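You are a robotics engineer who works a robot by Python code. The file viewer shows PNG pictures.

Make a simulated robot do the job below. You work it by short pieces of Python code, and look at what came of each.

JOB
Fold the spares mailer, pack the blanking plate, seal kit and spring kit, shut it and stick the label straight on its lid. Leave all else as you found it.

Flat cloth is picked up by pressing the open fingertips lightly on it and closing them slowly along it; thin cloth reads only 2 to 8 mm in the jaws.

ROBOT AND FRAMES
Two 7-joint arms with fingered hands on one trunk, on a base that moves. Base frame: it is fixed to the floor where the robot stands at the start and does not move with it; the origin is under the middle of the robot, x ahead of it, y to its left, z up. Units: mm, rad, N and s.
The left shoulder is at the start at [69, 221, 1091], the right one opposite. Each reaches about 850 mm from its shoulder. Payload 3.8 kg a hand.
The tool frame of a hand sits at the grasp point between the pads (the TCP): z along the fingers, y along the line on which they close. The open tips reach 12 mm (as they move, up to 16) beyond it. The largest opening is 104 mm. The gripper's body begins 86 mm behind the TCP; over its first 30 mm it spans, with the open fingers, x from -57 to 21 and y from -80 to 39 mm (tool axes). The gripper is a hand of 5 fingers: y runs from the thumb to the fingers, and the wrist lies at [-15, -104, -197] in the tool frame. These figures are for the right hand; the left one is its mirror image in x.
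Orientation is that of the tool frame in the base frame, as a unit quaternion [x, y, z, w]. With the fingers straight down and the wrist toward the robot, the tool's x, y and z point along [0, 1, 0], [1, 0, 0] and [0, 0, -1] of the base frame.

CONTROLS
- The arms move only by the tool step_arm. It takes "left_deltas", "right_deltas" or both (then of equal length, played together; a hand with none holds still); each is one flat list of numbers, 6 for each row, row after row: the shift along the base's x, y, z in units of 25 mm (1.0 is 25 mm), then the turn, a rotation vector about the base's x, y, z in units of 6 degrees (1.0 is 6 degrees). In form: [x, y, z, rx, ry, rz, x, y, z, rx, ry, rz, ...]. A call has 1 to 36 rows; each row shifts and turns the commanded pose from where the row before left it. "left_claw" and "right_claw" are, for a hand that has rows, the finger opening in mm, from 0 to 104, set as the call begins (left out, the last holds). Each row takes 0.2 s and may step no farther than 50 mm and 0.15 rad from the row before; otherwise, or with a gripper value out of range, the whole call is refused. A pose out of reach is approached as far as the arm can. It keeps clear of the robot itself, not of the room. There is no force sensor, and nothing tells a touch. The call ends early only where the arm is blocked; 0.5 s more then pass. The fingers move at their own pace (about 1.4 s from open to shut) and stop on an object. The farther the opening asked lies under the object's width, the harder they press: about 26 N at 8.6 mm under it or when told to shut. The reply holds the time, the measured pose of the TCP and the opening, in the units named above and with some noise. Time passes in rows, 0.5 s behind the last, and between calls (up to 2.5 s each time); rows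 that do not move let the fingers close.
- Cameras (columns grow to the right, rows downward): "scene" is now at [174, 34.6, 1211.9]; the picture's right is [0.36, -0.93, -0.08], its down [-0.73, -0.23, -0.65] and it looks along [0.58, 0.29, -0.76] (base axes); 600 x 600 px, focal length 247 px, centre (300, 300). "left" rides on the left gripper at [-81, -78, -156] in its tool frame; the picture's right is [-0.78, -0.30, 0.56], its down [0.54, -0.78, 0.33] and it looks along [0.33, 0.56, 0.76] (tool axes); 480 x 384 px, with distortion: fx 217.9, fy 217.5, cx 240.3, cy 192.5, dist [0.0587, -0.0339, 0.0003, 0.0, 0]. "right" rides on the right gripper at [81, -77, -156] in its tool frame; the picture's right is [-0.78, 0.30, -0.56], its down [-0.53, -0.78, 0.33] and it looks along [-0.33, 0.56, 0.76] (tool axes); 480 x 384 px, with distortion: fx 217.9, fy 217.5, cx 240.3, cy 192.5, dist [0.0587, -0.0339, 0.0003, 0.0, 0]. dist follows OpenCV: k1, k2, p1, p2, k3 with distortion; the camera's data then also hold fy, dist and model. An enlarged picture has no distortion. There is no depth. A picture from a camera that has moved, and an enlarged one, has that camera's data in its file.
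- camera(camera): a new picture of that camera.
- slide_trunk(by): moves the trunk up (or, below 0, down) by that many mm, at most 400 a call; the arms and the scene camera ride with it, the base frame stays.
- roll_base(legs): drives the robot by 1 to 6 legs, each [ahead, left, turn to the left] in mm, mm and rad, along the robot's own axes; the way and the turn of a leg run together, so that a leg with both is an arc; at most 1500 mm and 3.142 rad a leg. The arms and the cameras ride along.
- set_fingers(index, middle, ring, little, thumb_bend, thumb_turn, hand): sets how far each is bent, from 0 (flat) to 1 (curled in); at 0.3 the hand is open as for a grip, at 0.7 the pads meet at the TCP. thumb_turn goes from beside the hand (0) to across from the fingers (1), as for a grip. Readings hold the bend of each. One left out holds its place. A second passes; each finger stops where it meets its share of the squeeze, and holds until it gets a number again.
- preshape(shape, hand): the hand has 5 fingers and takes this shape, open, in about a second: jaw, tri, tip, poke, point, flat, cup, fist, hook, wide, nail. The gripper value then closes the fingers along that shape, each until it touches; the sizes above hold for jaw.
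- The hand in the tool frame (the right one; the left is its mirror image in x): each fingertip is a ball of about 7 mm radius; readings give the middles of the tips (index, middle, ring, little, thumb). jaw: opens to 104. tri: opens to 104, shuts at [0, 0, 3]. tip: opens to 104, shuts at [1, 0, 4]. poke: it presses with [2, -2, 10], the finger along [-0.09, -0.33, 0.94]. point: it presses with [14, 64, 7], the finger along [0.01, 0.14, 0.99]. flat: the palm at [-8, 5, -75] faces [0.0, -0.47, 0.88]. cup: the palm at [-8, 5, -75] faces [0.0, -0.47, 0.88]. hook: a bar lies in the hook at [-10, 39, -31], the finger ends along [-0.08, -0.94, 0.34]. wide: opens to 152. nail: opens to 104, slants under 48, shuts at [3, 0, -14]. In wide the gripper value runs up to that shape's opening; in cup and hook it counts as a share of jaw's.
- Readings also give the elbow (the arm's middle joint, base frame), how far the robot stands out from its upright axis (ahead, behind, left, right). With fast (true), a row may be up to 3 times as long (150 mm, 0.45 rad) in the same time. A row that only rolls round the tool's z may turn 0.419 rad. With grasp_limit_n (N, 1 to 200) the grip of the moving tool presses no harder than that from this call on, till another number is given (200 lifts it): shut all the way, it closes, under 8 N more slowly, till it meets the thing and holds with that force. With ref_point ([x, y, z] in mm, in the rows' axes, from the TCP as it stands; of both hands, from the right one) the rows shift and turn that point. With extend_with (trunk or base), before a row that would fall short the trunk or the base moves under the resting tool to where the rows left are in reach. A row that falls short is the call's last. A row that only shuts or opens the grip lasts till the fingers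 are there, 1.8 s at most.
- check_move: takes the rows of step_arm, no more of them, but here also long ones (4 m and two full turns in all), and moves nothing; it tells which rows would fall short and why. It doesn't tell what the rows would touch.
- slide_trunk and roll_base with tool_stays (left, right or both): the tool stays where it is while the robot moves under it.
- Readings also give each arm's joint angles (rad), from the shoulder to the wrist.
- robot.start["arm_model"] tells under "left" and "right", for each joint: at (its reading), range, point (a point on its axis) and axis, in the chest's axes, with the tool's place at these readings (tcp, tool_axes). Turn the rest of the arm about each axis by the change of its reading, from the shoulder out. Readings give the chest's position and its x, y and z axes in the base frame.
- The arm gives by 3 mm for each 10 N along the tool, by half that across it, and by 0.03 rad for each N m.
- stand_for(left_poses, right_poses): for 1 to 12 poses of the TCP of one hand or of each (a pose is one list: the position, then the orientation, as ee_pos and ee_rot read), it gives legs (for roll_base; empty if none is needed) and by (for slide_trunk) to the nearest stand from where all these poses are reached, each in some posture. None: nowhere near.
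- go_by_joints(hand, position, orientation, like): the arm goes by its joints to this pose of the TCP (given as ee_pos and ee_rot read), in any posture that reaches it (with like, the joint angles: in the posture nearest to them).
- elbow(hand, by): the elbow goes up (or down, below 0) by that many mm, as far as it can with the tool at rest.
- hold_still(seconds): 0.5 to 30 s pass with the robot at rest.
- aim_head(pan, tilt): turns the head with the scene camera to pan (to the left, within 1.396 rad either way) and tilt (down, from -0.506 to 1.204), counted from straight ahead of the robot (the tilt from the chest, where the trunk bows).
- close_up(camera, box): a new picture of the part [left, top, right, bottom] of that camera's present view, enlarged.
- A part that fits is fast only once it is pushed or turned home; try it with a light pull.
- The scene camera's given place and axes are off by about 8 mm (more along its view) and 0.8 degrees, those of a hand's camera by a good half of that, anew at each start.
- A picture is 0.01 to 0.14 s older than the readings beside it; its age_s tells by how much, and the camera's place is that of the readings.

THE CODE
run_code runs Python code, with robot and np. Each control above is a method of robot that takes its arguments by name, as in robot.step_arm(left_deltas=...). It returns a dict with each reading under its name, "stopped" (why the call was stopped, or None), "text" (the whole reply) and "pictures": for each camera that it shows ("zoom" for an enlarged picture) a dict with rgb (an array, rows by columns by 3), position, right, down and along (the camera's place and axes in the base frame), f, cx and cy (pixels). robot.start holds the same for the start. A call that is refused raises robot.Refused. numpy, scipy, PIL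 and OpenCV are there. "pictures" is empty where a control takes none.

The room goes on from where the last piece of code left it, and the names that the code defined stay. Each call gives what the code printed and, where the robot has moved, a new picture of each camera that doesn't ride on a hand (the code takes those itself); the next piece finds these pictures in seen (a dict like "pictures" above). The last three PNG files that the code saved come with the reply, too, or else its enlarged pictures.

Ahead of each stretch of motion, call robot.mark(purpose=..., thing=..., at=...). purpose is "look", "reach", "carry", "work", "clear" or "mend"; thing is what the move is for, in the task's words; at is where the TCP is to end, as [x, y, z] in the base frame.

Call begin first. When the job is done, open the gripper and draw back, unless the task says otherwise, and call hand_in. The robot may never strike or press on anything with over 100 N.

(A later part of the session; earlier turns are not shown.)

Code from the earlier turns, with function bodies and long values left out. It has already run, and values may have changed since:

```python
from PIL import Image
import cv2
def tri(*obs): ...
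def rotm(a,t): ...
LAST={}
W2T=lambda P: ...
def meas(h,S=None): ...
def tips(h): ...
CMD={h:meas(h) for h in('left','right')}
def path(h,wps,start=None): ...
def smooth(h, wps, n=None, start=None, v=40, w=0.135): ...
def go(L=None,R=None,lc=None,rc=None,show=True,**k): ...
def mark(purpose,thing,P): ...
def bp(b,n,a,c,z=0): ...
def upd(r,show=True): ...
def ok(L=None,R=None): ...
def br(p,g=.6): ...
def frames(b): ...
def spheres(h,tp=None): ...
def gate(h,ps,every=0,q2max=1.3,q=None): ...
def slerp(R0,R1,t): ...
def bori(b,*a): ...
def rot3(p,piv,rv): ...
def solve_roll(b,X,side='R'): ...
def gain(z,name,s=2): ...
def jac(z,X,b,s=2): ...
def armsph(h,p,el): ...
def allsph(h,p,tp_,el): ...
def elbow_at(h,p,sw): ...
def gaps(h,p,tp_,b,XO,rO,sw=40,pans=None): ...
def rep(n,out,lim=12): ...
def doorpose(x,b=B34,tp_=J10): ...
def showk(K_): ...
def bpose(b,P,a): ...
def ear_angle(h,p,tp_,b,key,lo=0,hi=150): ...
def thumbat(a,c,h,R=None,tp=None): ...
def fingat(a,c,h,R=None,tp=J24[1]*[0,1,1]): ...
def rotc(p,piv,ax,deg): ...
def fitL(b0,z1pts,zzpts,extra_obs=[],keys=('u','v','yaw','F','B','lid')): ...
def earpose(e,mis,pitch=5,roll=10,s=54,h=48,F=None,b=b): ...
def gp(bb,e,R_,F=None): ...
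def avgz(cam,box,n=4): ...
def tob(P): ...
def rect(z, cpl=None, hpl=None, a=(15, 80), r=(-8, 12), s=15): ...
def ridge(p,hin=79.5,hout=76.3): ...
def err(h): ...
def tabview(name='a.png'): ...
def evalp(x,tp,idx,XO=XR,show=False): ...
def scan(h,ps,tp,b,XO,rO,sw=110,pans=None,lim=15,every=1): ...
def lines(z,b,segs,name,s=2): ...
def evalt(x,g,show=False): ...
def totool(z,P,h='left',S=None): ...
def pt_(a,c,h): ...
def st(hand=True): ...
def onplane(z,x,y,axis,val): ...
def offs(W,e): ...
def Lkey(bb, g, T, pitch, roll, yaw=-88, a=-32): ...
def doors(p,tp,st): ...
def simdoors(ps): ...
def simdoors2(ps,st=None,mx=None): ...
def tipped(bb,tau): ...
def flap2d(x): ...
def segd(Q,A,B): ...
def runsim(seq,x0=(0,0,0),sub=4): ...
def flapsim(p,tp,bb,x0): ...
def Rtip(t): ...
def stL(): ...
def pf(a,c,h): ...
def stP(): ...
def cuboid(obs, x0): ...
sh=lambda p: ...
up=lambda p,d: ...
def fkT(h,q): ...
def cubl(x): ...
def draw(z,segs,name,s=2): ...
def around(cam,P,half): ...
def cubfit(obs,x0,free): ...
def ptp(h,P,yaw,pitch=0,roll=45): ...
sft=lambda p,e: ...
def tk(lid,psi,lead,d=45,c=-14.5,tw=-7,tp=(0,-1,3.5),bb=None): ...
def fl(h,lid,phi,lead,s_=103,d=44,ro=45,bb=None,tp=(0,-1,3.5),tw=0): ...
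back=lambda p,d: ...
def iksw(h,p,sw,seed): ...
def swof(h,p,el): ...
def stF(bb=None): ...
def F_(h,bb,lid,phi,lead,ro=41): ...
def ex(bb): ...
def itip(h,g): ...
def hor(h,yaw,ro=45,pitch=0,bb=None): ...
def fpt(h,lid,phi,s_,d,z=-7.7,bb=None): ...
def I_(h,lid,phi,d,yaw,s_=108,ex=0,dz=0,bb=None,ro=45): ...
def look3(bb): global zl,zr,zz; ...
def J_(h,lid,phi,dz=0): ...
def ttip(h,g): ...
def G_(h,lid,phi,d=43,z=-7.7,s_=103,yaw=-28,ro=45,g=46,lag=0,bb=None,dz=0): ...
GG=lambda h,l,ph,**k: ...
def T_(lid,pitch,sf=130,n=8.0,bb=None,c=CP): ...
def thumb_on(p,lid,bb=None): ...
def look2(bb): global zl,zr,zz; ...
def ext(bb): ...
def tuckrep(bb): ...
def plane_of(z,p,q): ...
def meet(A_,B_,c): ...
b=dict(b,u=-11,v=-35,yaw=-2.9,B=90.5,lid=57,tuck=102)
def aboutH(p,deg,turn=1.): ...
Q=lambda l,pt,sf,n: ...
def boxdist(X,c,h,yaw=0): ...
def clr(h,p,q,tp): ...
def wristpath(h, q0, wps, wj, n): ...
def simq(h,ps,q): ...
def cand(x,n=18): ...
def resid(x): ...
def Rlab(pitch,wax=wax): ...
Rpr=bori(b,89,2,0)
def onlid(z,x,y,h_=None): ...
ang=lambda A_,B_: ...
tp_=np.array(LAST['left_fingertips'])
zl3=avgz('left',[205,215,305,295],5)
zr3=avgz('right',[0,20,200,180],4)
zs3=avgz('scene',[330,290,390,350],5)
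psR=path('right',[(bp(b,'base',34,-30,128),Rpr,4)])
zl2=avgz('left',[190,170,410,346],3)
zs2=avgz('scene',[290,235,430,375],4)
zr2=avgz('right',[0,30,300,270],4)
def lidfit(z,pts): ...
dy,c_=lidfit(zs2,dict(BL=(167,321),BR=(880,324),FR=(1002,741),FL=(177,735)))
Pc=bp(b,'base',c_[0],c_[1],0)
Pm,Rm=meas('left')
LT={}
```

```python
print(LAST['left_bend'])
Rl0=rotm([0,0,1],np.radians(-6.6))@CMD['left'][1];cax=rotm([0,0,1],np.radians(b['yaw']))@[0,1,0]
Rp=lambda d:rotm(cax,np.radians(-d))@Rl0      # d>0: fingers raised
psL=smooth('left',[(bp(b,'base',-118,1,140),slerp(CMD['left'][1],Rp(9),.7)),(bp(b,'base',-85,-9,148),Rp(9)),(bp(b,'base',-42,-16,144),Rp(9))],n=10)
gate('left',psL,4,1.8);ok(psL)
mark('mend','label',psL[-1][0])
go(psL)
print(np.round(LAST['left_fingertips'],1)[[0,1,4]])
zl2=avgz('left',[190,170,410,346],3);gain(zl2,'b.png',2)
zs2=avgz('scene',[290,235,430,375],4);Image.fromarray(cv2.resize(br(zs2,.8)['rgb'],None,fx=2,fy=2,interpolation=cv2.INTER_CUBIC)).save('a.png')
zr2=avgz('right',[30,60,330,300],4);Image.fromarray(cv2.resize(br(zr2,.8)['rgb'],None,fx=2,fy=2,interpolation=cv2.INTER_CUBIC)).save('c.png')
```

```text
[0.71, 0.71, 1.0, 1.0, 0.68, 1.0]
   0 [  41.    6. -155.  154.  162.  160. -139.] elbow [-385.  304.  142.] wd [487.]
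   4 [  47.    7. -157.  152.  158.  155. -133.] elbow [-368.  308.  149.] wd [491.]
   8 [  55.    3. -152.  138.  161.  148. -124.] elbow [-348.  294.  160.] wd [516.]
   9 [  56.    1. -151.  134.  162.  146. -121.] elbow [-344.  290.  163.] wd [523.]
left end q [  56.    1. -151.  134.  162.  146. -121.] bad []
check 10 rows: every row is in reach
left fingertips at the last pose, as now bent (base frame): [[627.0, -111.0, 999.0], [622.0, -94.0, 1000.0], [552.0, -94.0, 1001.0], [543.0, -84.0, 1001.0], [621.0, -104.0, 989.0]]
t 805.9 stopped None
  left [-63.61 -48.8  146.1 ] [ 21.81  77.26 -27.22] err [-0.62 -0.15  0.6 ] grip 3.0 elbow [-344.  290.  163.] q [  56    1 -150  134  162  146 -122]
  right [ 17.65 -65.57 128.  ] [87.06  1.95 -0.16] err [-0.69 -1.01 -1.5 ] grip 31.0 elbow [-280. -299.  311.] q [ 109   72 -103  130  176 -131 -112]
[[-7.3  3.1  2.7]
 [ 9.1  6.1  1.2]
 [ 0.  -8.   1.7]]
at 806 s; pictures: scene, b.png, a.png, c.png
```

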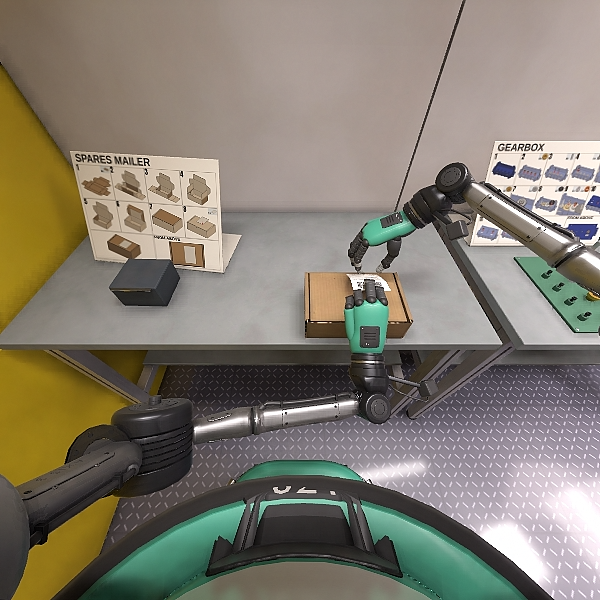

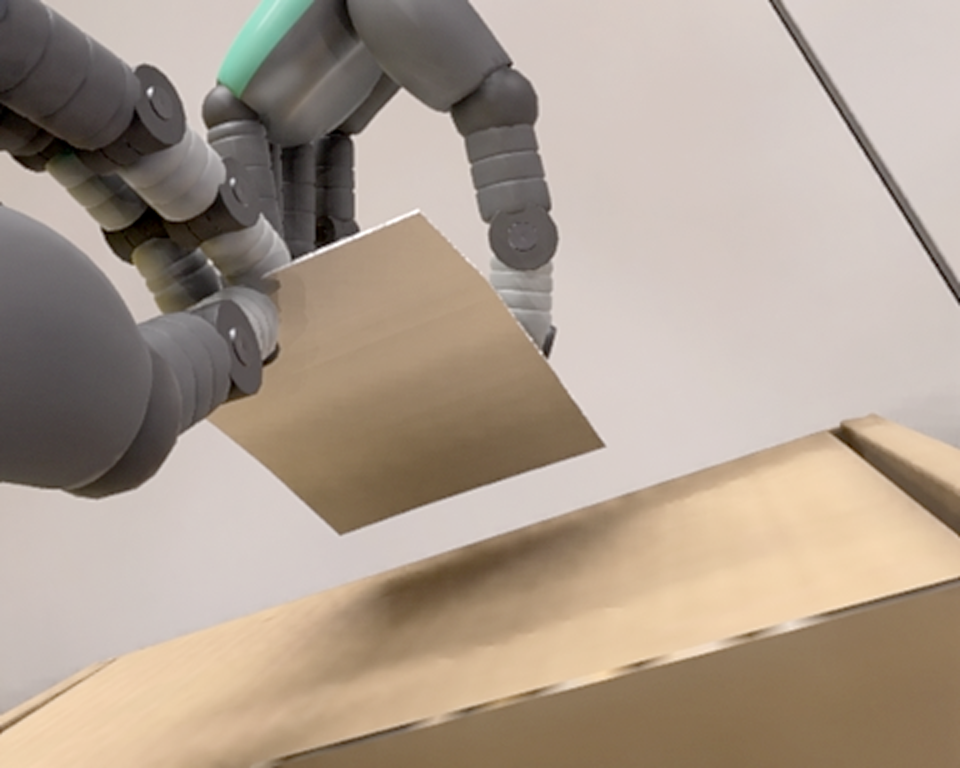

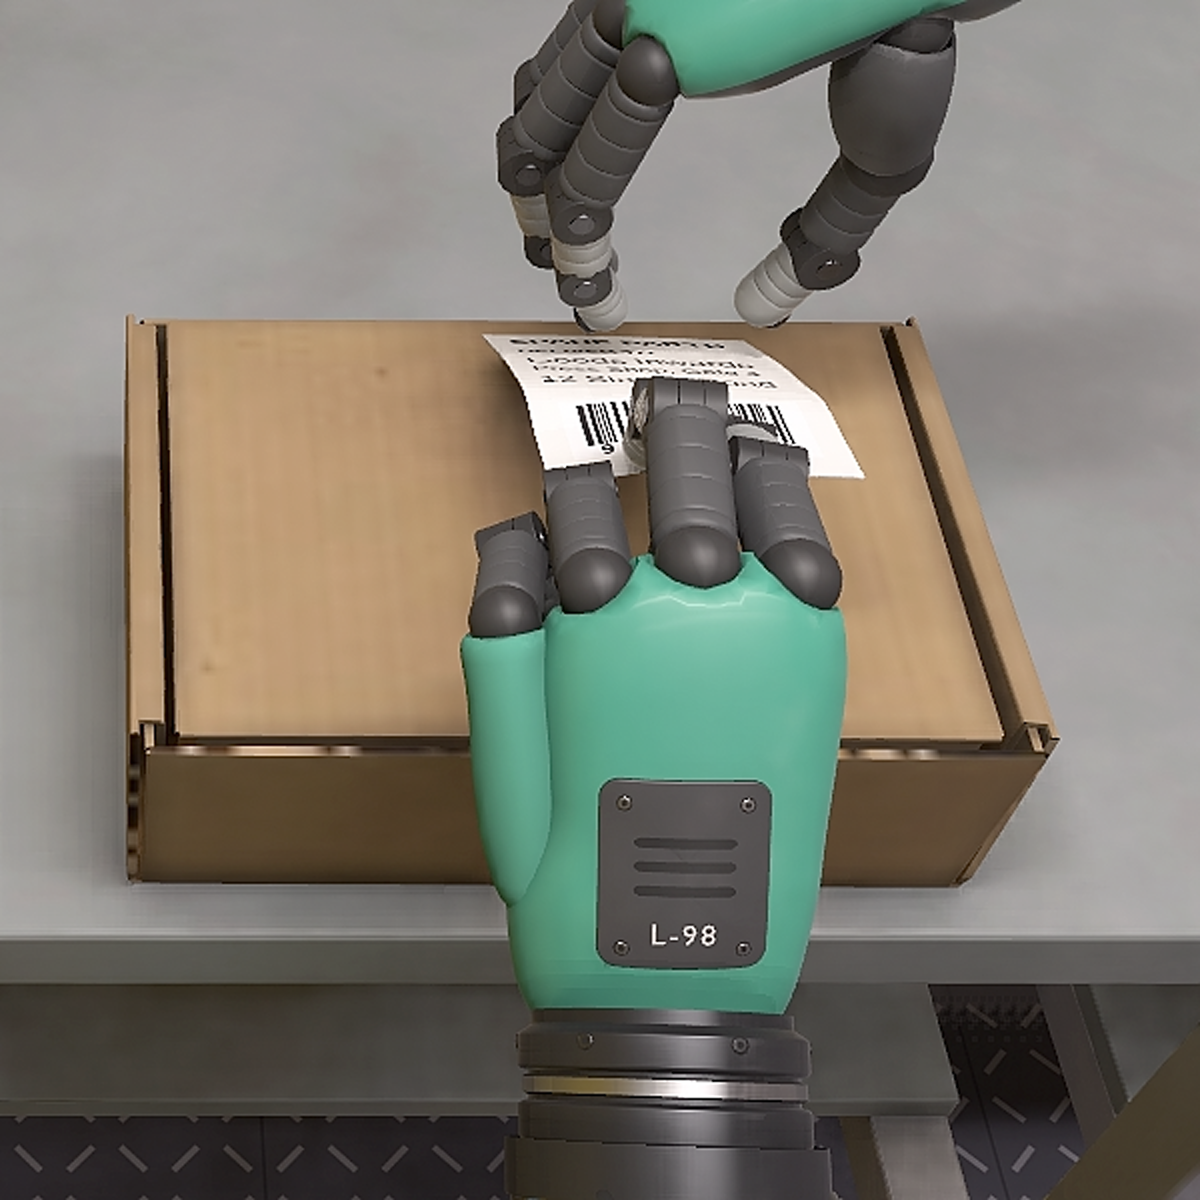

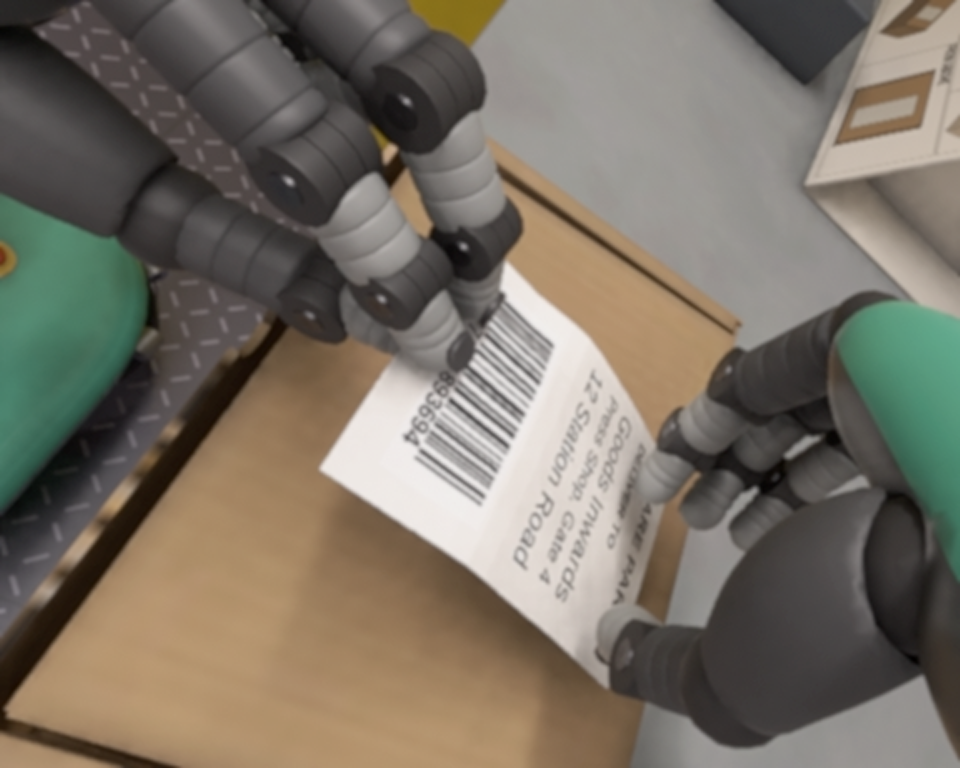

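```python
Pm,Rm=meas('left');LB={}
for n,ob in {'fr':[(zl2,606,446),(zs2,744,340)],'fl':[(zl2,341,535),(zs2,482,335)],'nr':[(zl2,418,210),(zs2,864,478),(zr2,320,468)]}.items():
    X,e=tri(*[(p,x/2,y/2) for p,x,y in ob]);X=W2T(X);LT[n]=(X-Pm)@Rm;LB[n]=tob(X)[0];print(n,LB[n].round(1),'tool',LT[n].round(1),e)
print('TCP',tob(Pm)[0].round(1));d=LB['fl']-LB['fr'];print('far edge yaw',np.degrees(-np.arctan2(d[0],d[1])).round(1),'roll',np.degrees(np.arctan2(d[2],d[1])).round(1))
d=LB['fr']-LB['nr'];print('right edge yaw',np.degrees(np.arctan2(d[1],d[0])).round(1))
lidfit(zs2,dict(BL=(167,321),BR=(880,324),FR=(1002,741),FL=(177,735)))
tpt=np.array(LAST['left_fingertips'])*[-1,1,1]
for dd in(0,-4,-8,-12):
    R=Rp(dd);P=bp(b,'base',-52,-16,100);n,X,r=spheres('left',tpt);X=X@R.T+P
    for dz in np.arange(5,-30,-.5):
        d=boxdist(X+[0,0,dz],np.array([b['u']-1,b['v'],38.5]),np.array([80,121,38.5]),b['yaw'])-r
        if d.min()<0:break
    print(dd,'lowest TCP h',100+dz,n[d.argmin()])
```

```text
fr [ 48.2 -55.5  90.3] tool [-30.2 -37.  108.2] [0.4, 0.4]
fl [46.5 20.4 90.2] tool [ 45.2 -30.5 102.5] [0.3, 0.3]
nr [-50.2 -57.9 143.1] tool [-41.2  -5.4   1.6] [0.8, 1.1, 1.0]
TCP [-49.3 -16.3 144.6]
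far edge yaw 1.3 roll -0.1
right edge yaw 1.4
lid yaw vs model [2.5 2.4 2.7 2.1] centre [-6.3  1.1 72.8]
0 lowest TCP h 96.0 thumb
-4 lowest TCP h 94.5 thumb
-8 lowest TCP h 92.5 thumb
-12 lowest TCP h 91.0 thumb
at 806 s; pictures: none, as the robot has not moved
```

```python
def tob(X):
    M_=np.linalg.inv(frames(b)['base']);return np.atleast_2d(X)@M_[:3,:3].T+M_[:3,3]
Rz=rotm([0,0,1],np.radians(1.1));Rpr=bori(b,89,2,0)
psL=smooth('left',[(bp(b,'base',-38,-17.5,129),Rz@Rp(8)),(bp(b,'base',-45,-17.5,112),Rz@Rp(2)),(bp(b,'base',-48.5,-17.5,96),Rz@Rp(-6))],n=9)
psR=[CMD['right']]*3+smooth('right',[(bp(b,'base',38,-20.5,102),Rpr)],n=6)
gate('left',psL,4,1.8);ok(psL,psR)
mark('carry','label',psL[-1][0])
go(psL,psR)
err('left');print(np.round(LAST['left_fingertips'],1)[[0,1,4]]);print(tob(tips('right')).round(1))
zl2=avgz('left',[190,170,410,346],3);gain(zl2,'b.png',2)
zs2=avgz('scene',[290,235,430,375],4);Image.fromarray(cv2.resize(br(zs2,.8)['rgb'],None,fx=2,fy=2,interpolation=cv2.INTER_CUBIC)).save('a.png')
zr2=avgz('right',[90,100,350,308],4);Image.fromarray(cv2.resize(br(zr2,.8)['rgb'],None,fx=2,fy=2,interpolation=cv2.INTER_CUBIC)).save('c.png')
```

```text
   0 [  55.   -1. -150.  129.  162.  146. -119.] elbow [-347.  283.  162.] wd [531.]
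   4 [  51.   -1. -148.  133.  169.  143. -123.] elbow [-358.  284.  156.] wd [526.]
   8 [  48.    0. -144.  139.  179.  139. -130.] elbow [-365.  287.  152.] wd [514.]
left end q [  48.    0. -144.  139.  179.  139. -130.] bad []
check 9 rows: every row is in reach
left fingertips at the last pose, as now bent (base frame): [[621.0, -113.0, 950.0], [616.0, -97.0, 950.0], [549.0, -98.0, 969.0], [541.0, -88.0, 970.0], [614.0, -108.0, 940.0]]
right fingertips at the last pose, as now bent (base frame): [[685.0, -63.0, 949.0], [701.0, -56.0, 949.0], [716.0, -51.0, 953.0], [730.0, -44.0, 965.0], [704.0, -103.0, 949.0]]
t 808.2 stopped None
  left [-69.69 -50.2   98.1 ] [ 11.3   62.85 -15.15] err [-0.22  0.02  0.6 ] grip 2.6 elbow [-366.  287.  154.] q [  46    0 -143  140  178  138 -131]
  right [ 14.52 -53.71 102.2 ] [89.49  2.09  0.01] err [-2.53 -1.47 -1.3 ] grip 31.0 elbow [-276. -289.  302.] q [ 106   67 -104  125  174 -130 -118]
left TCP [-69.7 -50.2  98.1] ypr [ 11.3  62.9 -15.1] err [-0.2  0.   0.6] rot err (u,v,w) [-0.1  0.1 -0.1] w 2.6
[[-7.3  3.1  2.7]
 [ 9.1  6.1  1.2]
 [ 0.  -8.   1.7]]
[[ 30.4  -1.2  97.4]
 [ 47.1  -0.   97.2]
 [ 63.2  -0.1 101.2]
 [ 78.6   1.5 113.6]
 [ 34.8 -44.8  97.4]]
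at 808 s; pictures: scene, b.png, a.png, c.png
```

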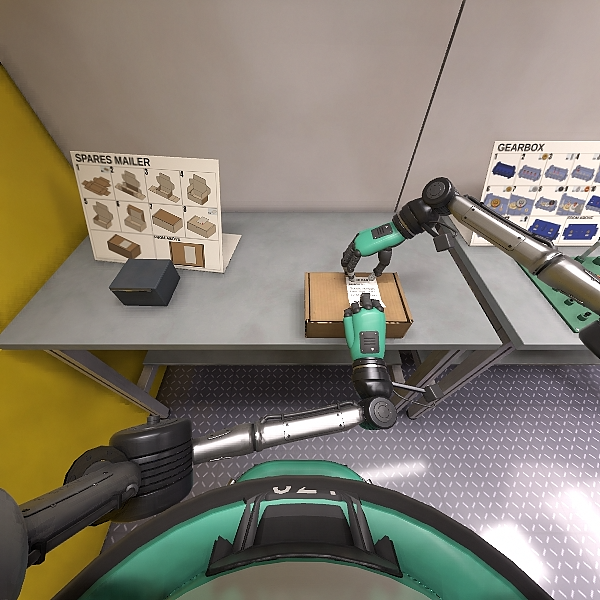

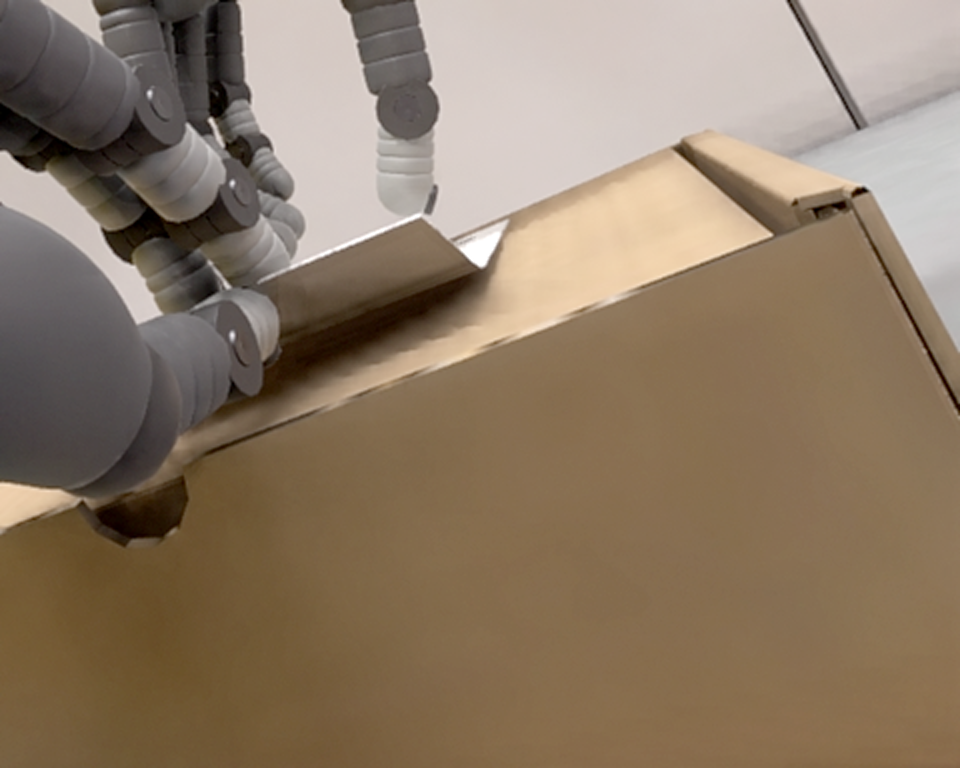

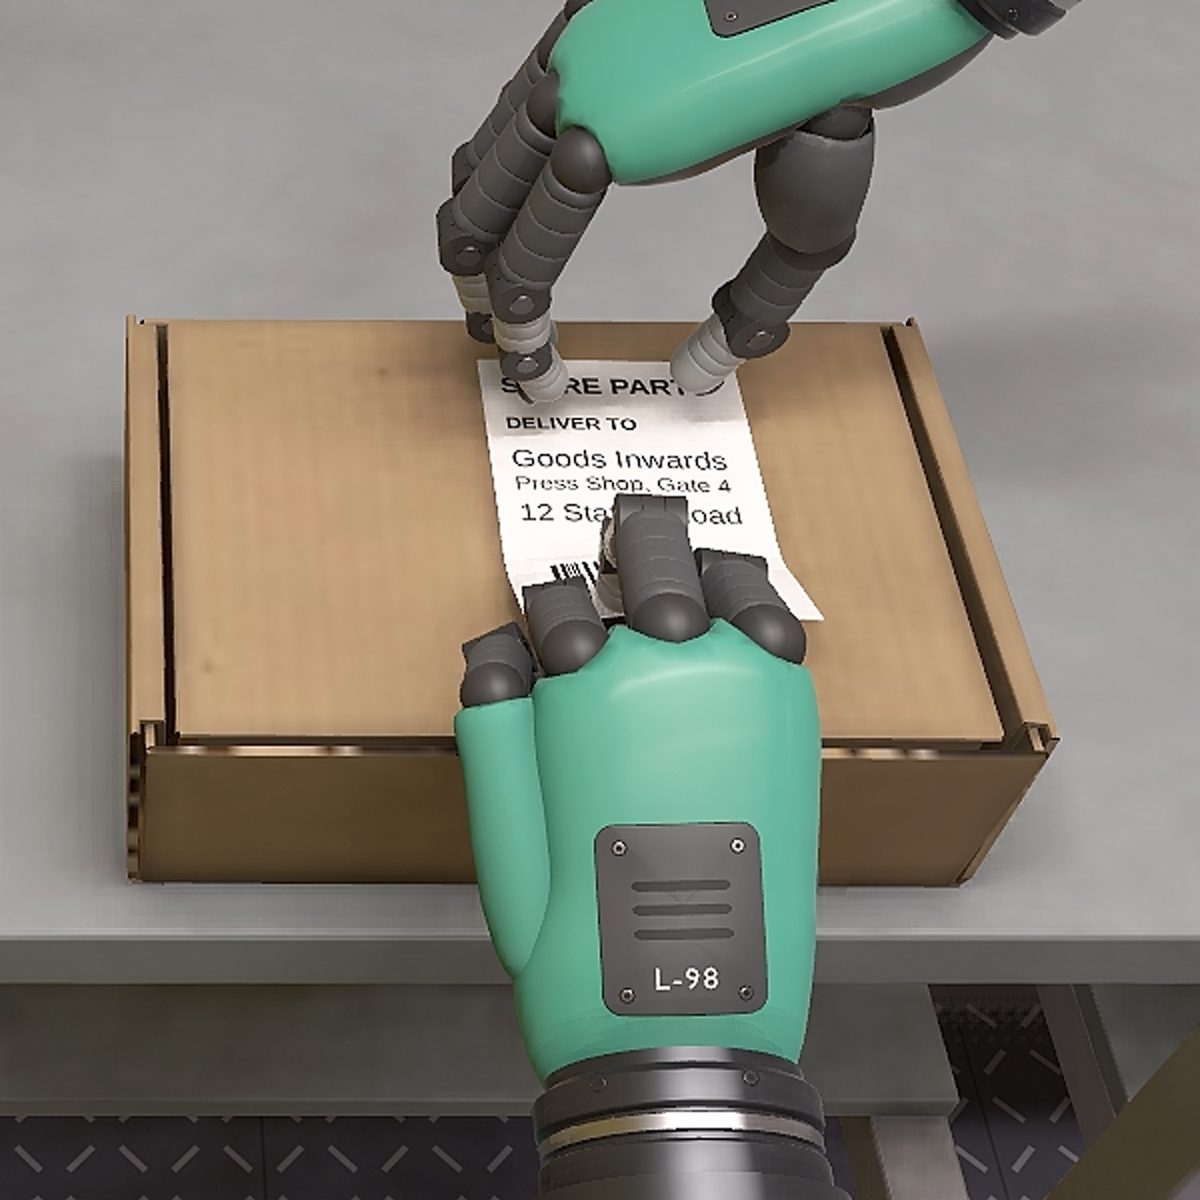

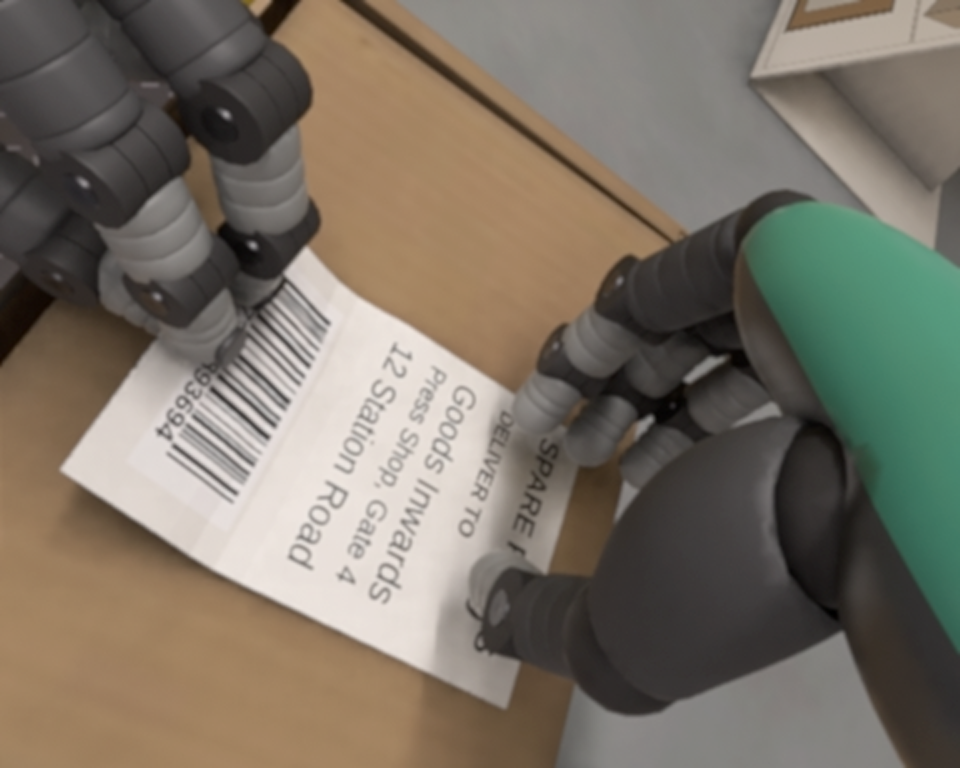

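```python
for k,p in dict(fl=(477,360),fr=(736,363),ml=(502,560),mr=(782,562)).items(): print(k,onlid(zs2,*p).round(1))
B_=lambda a,h_:bp(b,'base',a,-20,h_)
psR=path('right',[(B_(38,90),Rpr,2),(B_(38,84.5),Rpr,2),(B_(38,84.5),Rpr,4),(B_(36,96),Rpr,1),(B_(20,101),Rpr,1),(B_(3,97),Rpr,1),(B_(0,89),Rpr,2),(B_(0,83.5),Rpr,2),(B_(0,83.5),Rpr,2)])
mark('work','label',psR[-1][0])
go(None,psR)
err('right');err('left');print(tob(tips('right')).round(1));print(np.round(LAST['left_fingertips'],1)[[0,1,4]])
zl2=avgz('left',[190,170,410,346],3);gain(zl2,'b.png',2)
zs2=avgz('scene',[290,235,430,375],4);Image.fromarray(cv2.resize(br(zs2,.8)['rgb'],None,fx=2,fy=2,interpolation=cv2.INTER_CUBIC)).save('a.png')
zr2=avgz('right',[90,100,350,308],4);Image.fromarray(cv2.resize(br(zr2,.8)['rgb'],None,fx=2,fy=2,interpolation=cv2.INTER_CUBIC)).save('c.png')
```

```text
fl [60.6 13.  74.6]
fr [ 58.6 -64.3  74.6]
ml [-14.9  15.2  72.6]
mr [-16.3 -62.4  72.5]
t 811.7 stopped None
  left [-69.75 -50.08  98.1 ] [ 11.01  62.89 -14.98] err [-0.28  0.15  0.6 ] grip 2.9 elbow [-368.  285.  150.] q [  46    0 -143  139  178  138 -131]
  right [-20.7  -52.52  89.9 ] [89.61  1.68 -0.39] err [ 0.25 -0.35  4.9 ] grip 29.8 elbow [-300. -316.  298.] q [  99   78 -106  145  174 -122 -112]
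right TCP [-20.7 -52.5  89.9] ypr [89.6  1.7 -0.4] err [ 0.3 -0.3  4.9] rot err (u,v,w) [-0.3 -0.4 -0.1] w 29.8
left TCP [-69.8 -50.1  98.1] ypr [ 11.   62.9 -15. ] err [-0.3  0.2  0.6] rot err (u,v,w) [-0.   0.1 -0.2] w 2.9
[[ -4.8   0.4  84.9]
 [ 11.9   1.6  84.8]
 [ 28.    1.5  88.9]
 [ 43.3   3.3 101.4]
 [ -0.4 -43.3  85.2]]
[[-5.6  2.9  3.4]
 [ 8.6  4.1  1.9]
 [ 0.  -8.   1.7]]
at 812 s; pictures: scene, b.png, a.png, c.png
```

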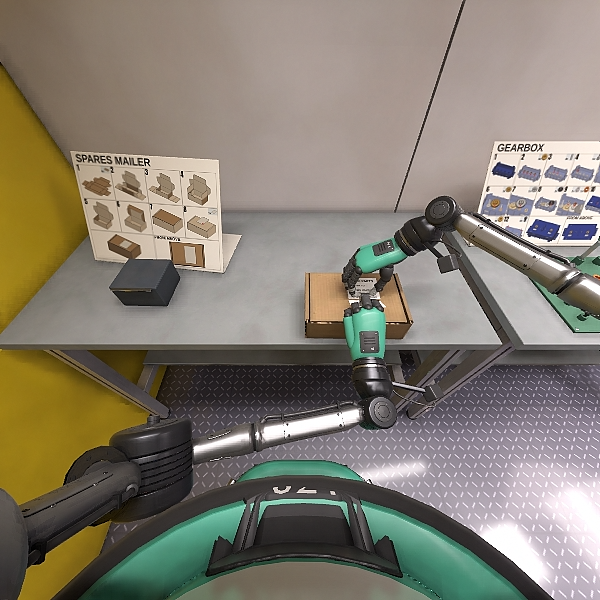

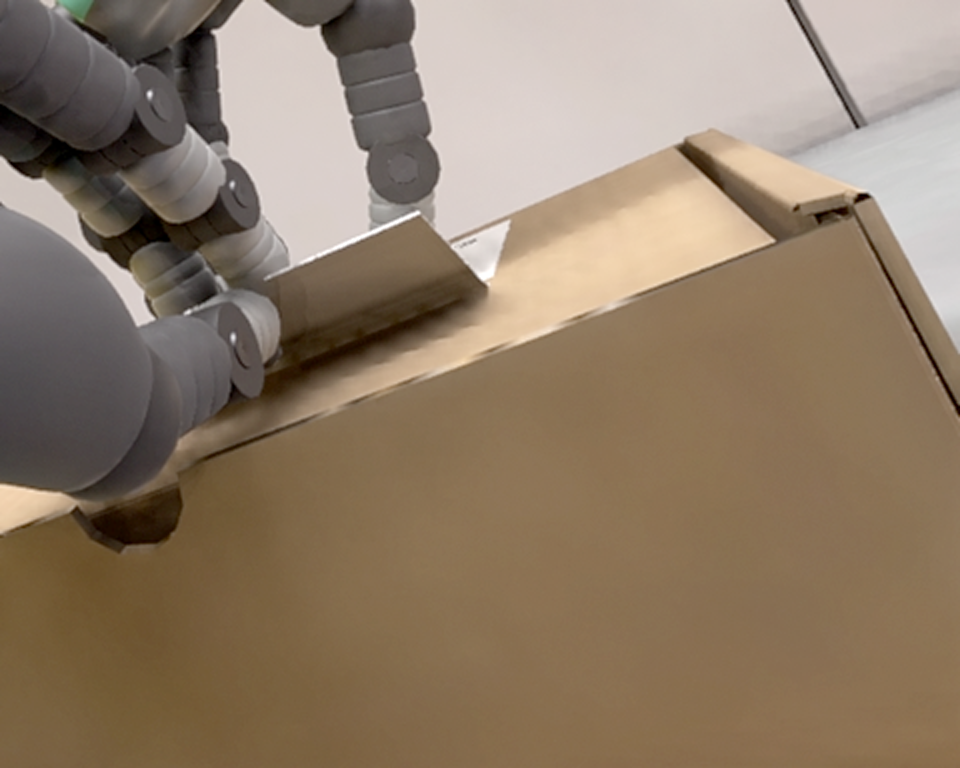

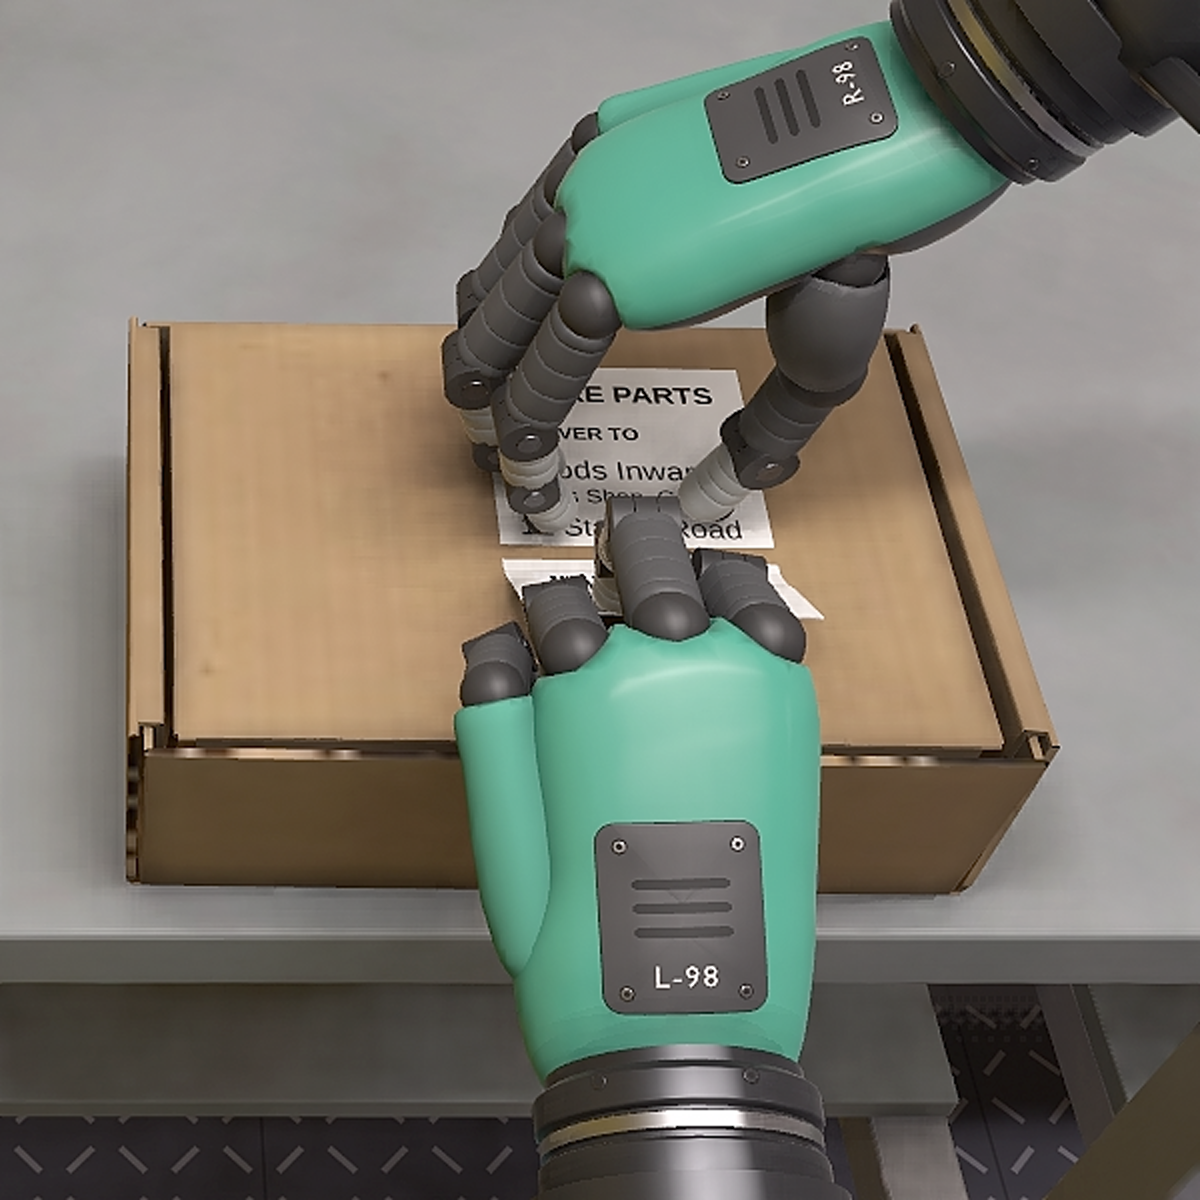

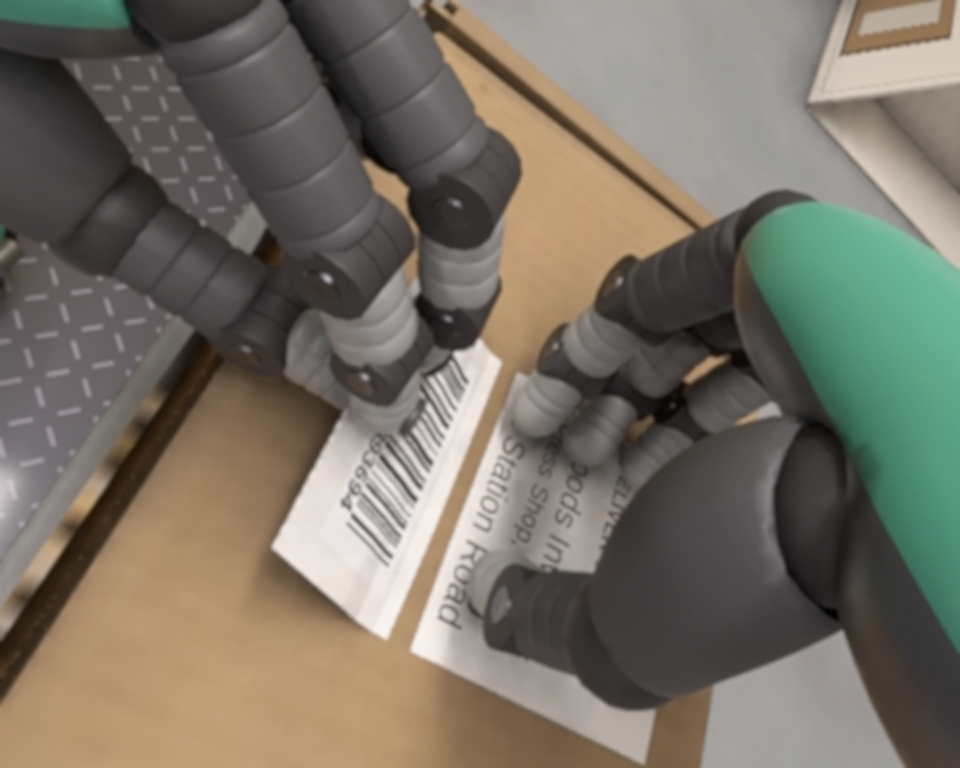

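```python
mark('clear','label',CMD['left'][0])
upd(robot.set_fingers(index=0.52,middle=0.52,hand='left'),False)
print(np.round(LAST['left_fingertips'],1)[[0,1,4]],LAST['left_bend']);err('left');err('right')
zl2=avgz('left',[190,170,410,346],3);gain(zl2,'b.png',2)
zs2=avgz('scene',[290,235,430,375],4);Image.fromarray(cv2.resize(br(zs2,.8)['rgb'],None,fx=2,fy=2,interpolation=cv2.INTER_CUBIC)).save('a.png')
zr2=avgz('right',[110,140,310,300],4);Image.fromarray(cv2.resize(br(zr2,.8)['rgb'],None,fx=2,fy=2,interpolation=cv2.INTER_CUBIC)).save('c.png')
```

```text
[[-7.4 12.5  4.2]
 [ 8.1 14.6  2.4]
 [ 0.  -8.   1.7]] [0.66, 0.66, 1.0, 1.0, 0.68, 1.0]
left TCP [-71.9 -50.1  99.3] ypr [ 11.1  62.8 -15. ] err [-2.4  0.1  1.8] rot err (u,v,w) [-0.1  0.1 -0.1] w 7.2
right TCP [-20.8 -52.4  89.7] ypr [89.6  1.7 -0.4] err [ 0.2 -0.2  4.7] rot err (u,v,w) [-0.3 -0.4 -0.1] w 30.6
at 813 s; pictures: scene, b.png, a.png, c.png
```

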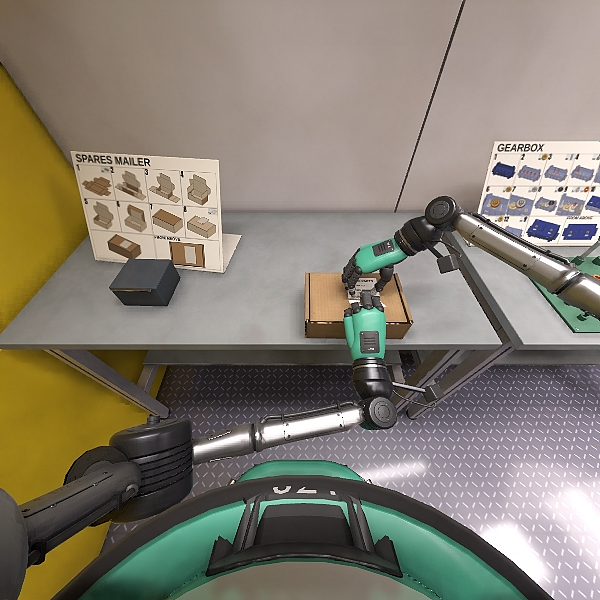

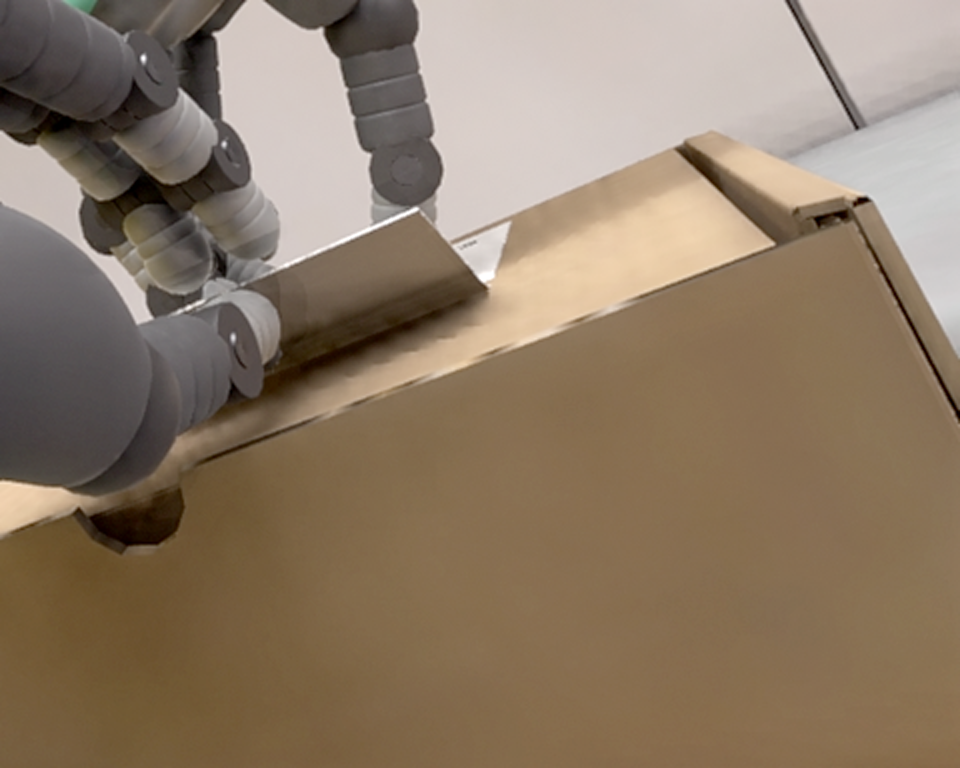

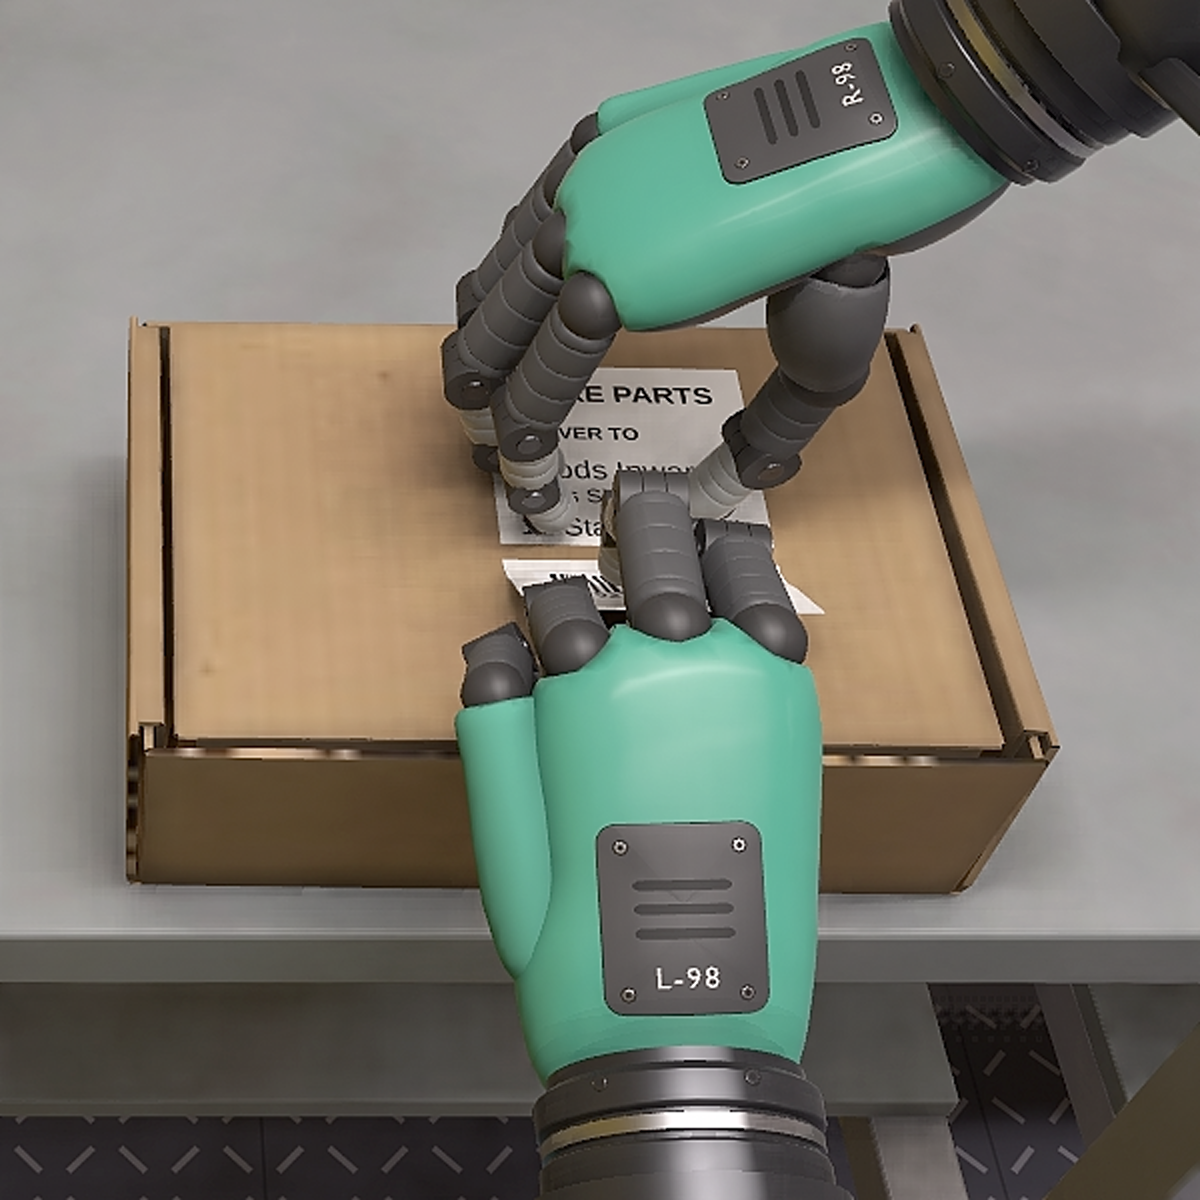

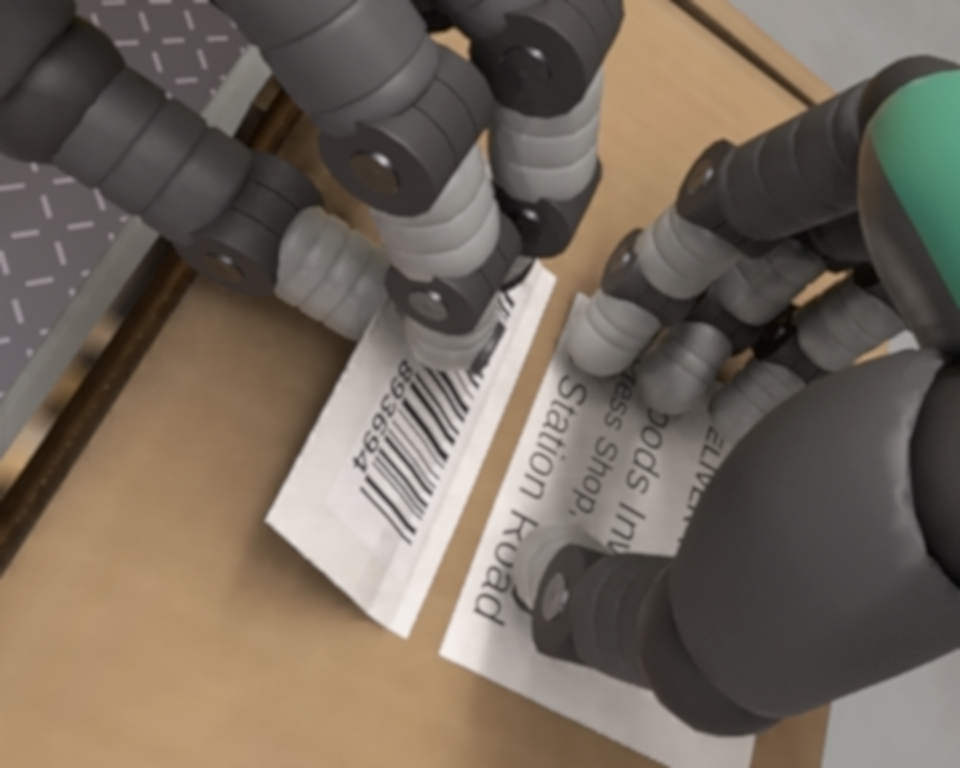

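```python
Pl,Rl=CMD['left']
go(path('left',[(Pl+[-9,0,0.5],Rl,4)]))
print(np.round(LAST['left_fingertips'],1)[[0,1,4]],LAST['left_bend']);err('left');err('right')
zl2=avgz('left',[190,170,410,346],3);gain(zl2,'b.png',2)
zs2=avgz('scene',[290,235,430,375],4);Image.fromarray(cv2.resize(br(zs2,.8)['rgb'],None,fx=2,fy=2,interpolation=cv2.INTER_CUBIC)).save('a.png')
zr2=avgz('right',[110,140,310,300],4);Image.fromarray(cv2.resize(br(zr2,.8)['rgb'],None,fx=2,fy=2,interpolation=cv2.INTER_CUBIC)).save('c.png')
```

```text
t 814.3 stopped None
  left [-78.58 -49.91  97.6 ] [ 11.26  62.94 -15.06] err [-0.1   0.32 -0.4 ] grip 24.0 elbow [-370.  287.  153.] q [  46    0 -145  141  178  140 -131]
  right [-20.82 -51.95  89.5 ] [89.61  1.81 -0.3 ] err [0.13 0.22 4.5 ] grip 31.0 elbow [-300. -316.  298.] q [  99   78 -106  145  174 -122 -112]
[[-10.8  26.9   4.6]
 [  7.   29.4   4.1]
 [  0.6 -10.1   1.6]] [0.54, 0.52, 1.0, 1.0, 0.67, 1.0]
left TCP [-78.6 -49.9  97.6] ypr [ 11.3  62.9 -15.1] err [-0.1  0.3 -0.4] rot err (u,v,w) [-0.1  0.  -0. ] w 24.0
right TCP [-20.8 -52.   89.5] ypr [89.6  1.8 -0.3] err [0.1 0.2 4.5] rot err (u,v,w) [-0.2 -0.3 -0.1] w 31.0
at 814 s; pictures: scene, b.png, a.png, c.png
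```

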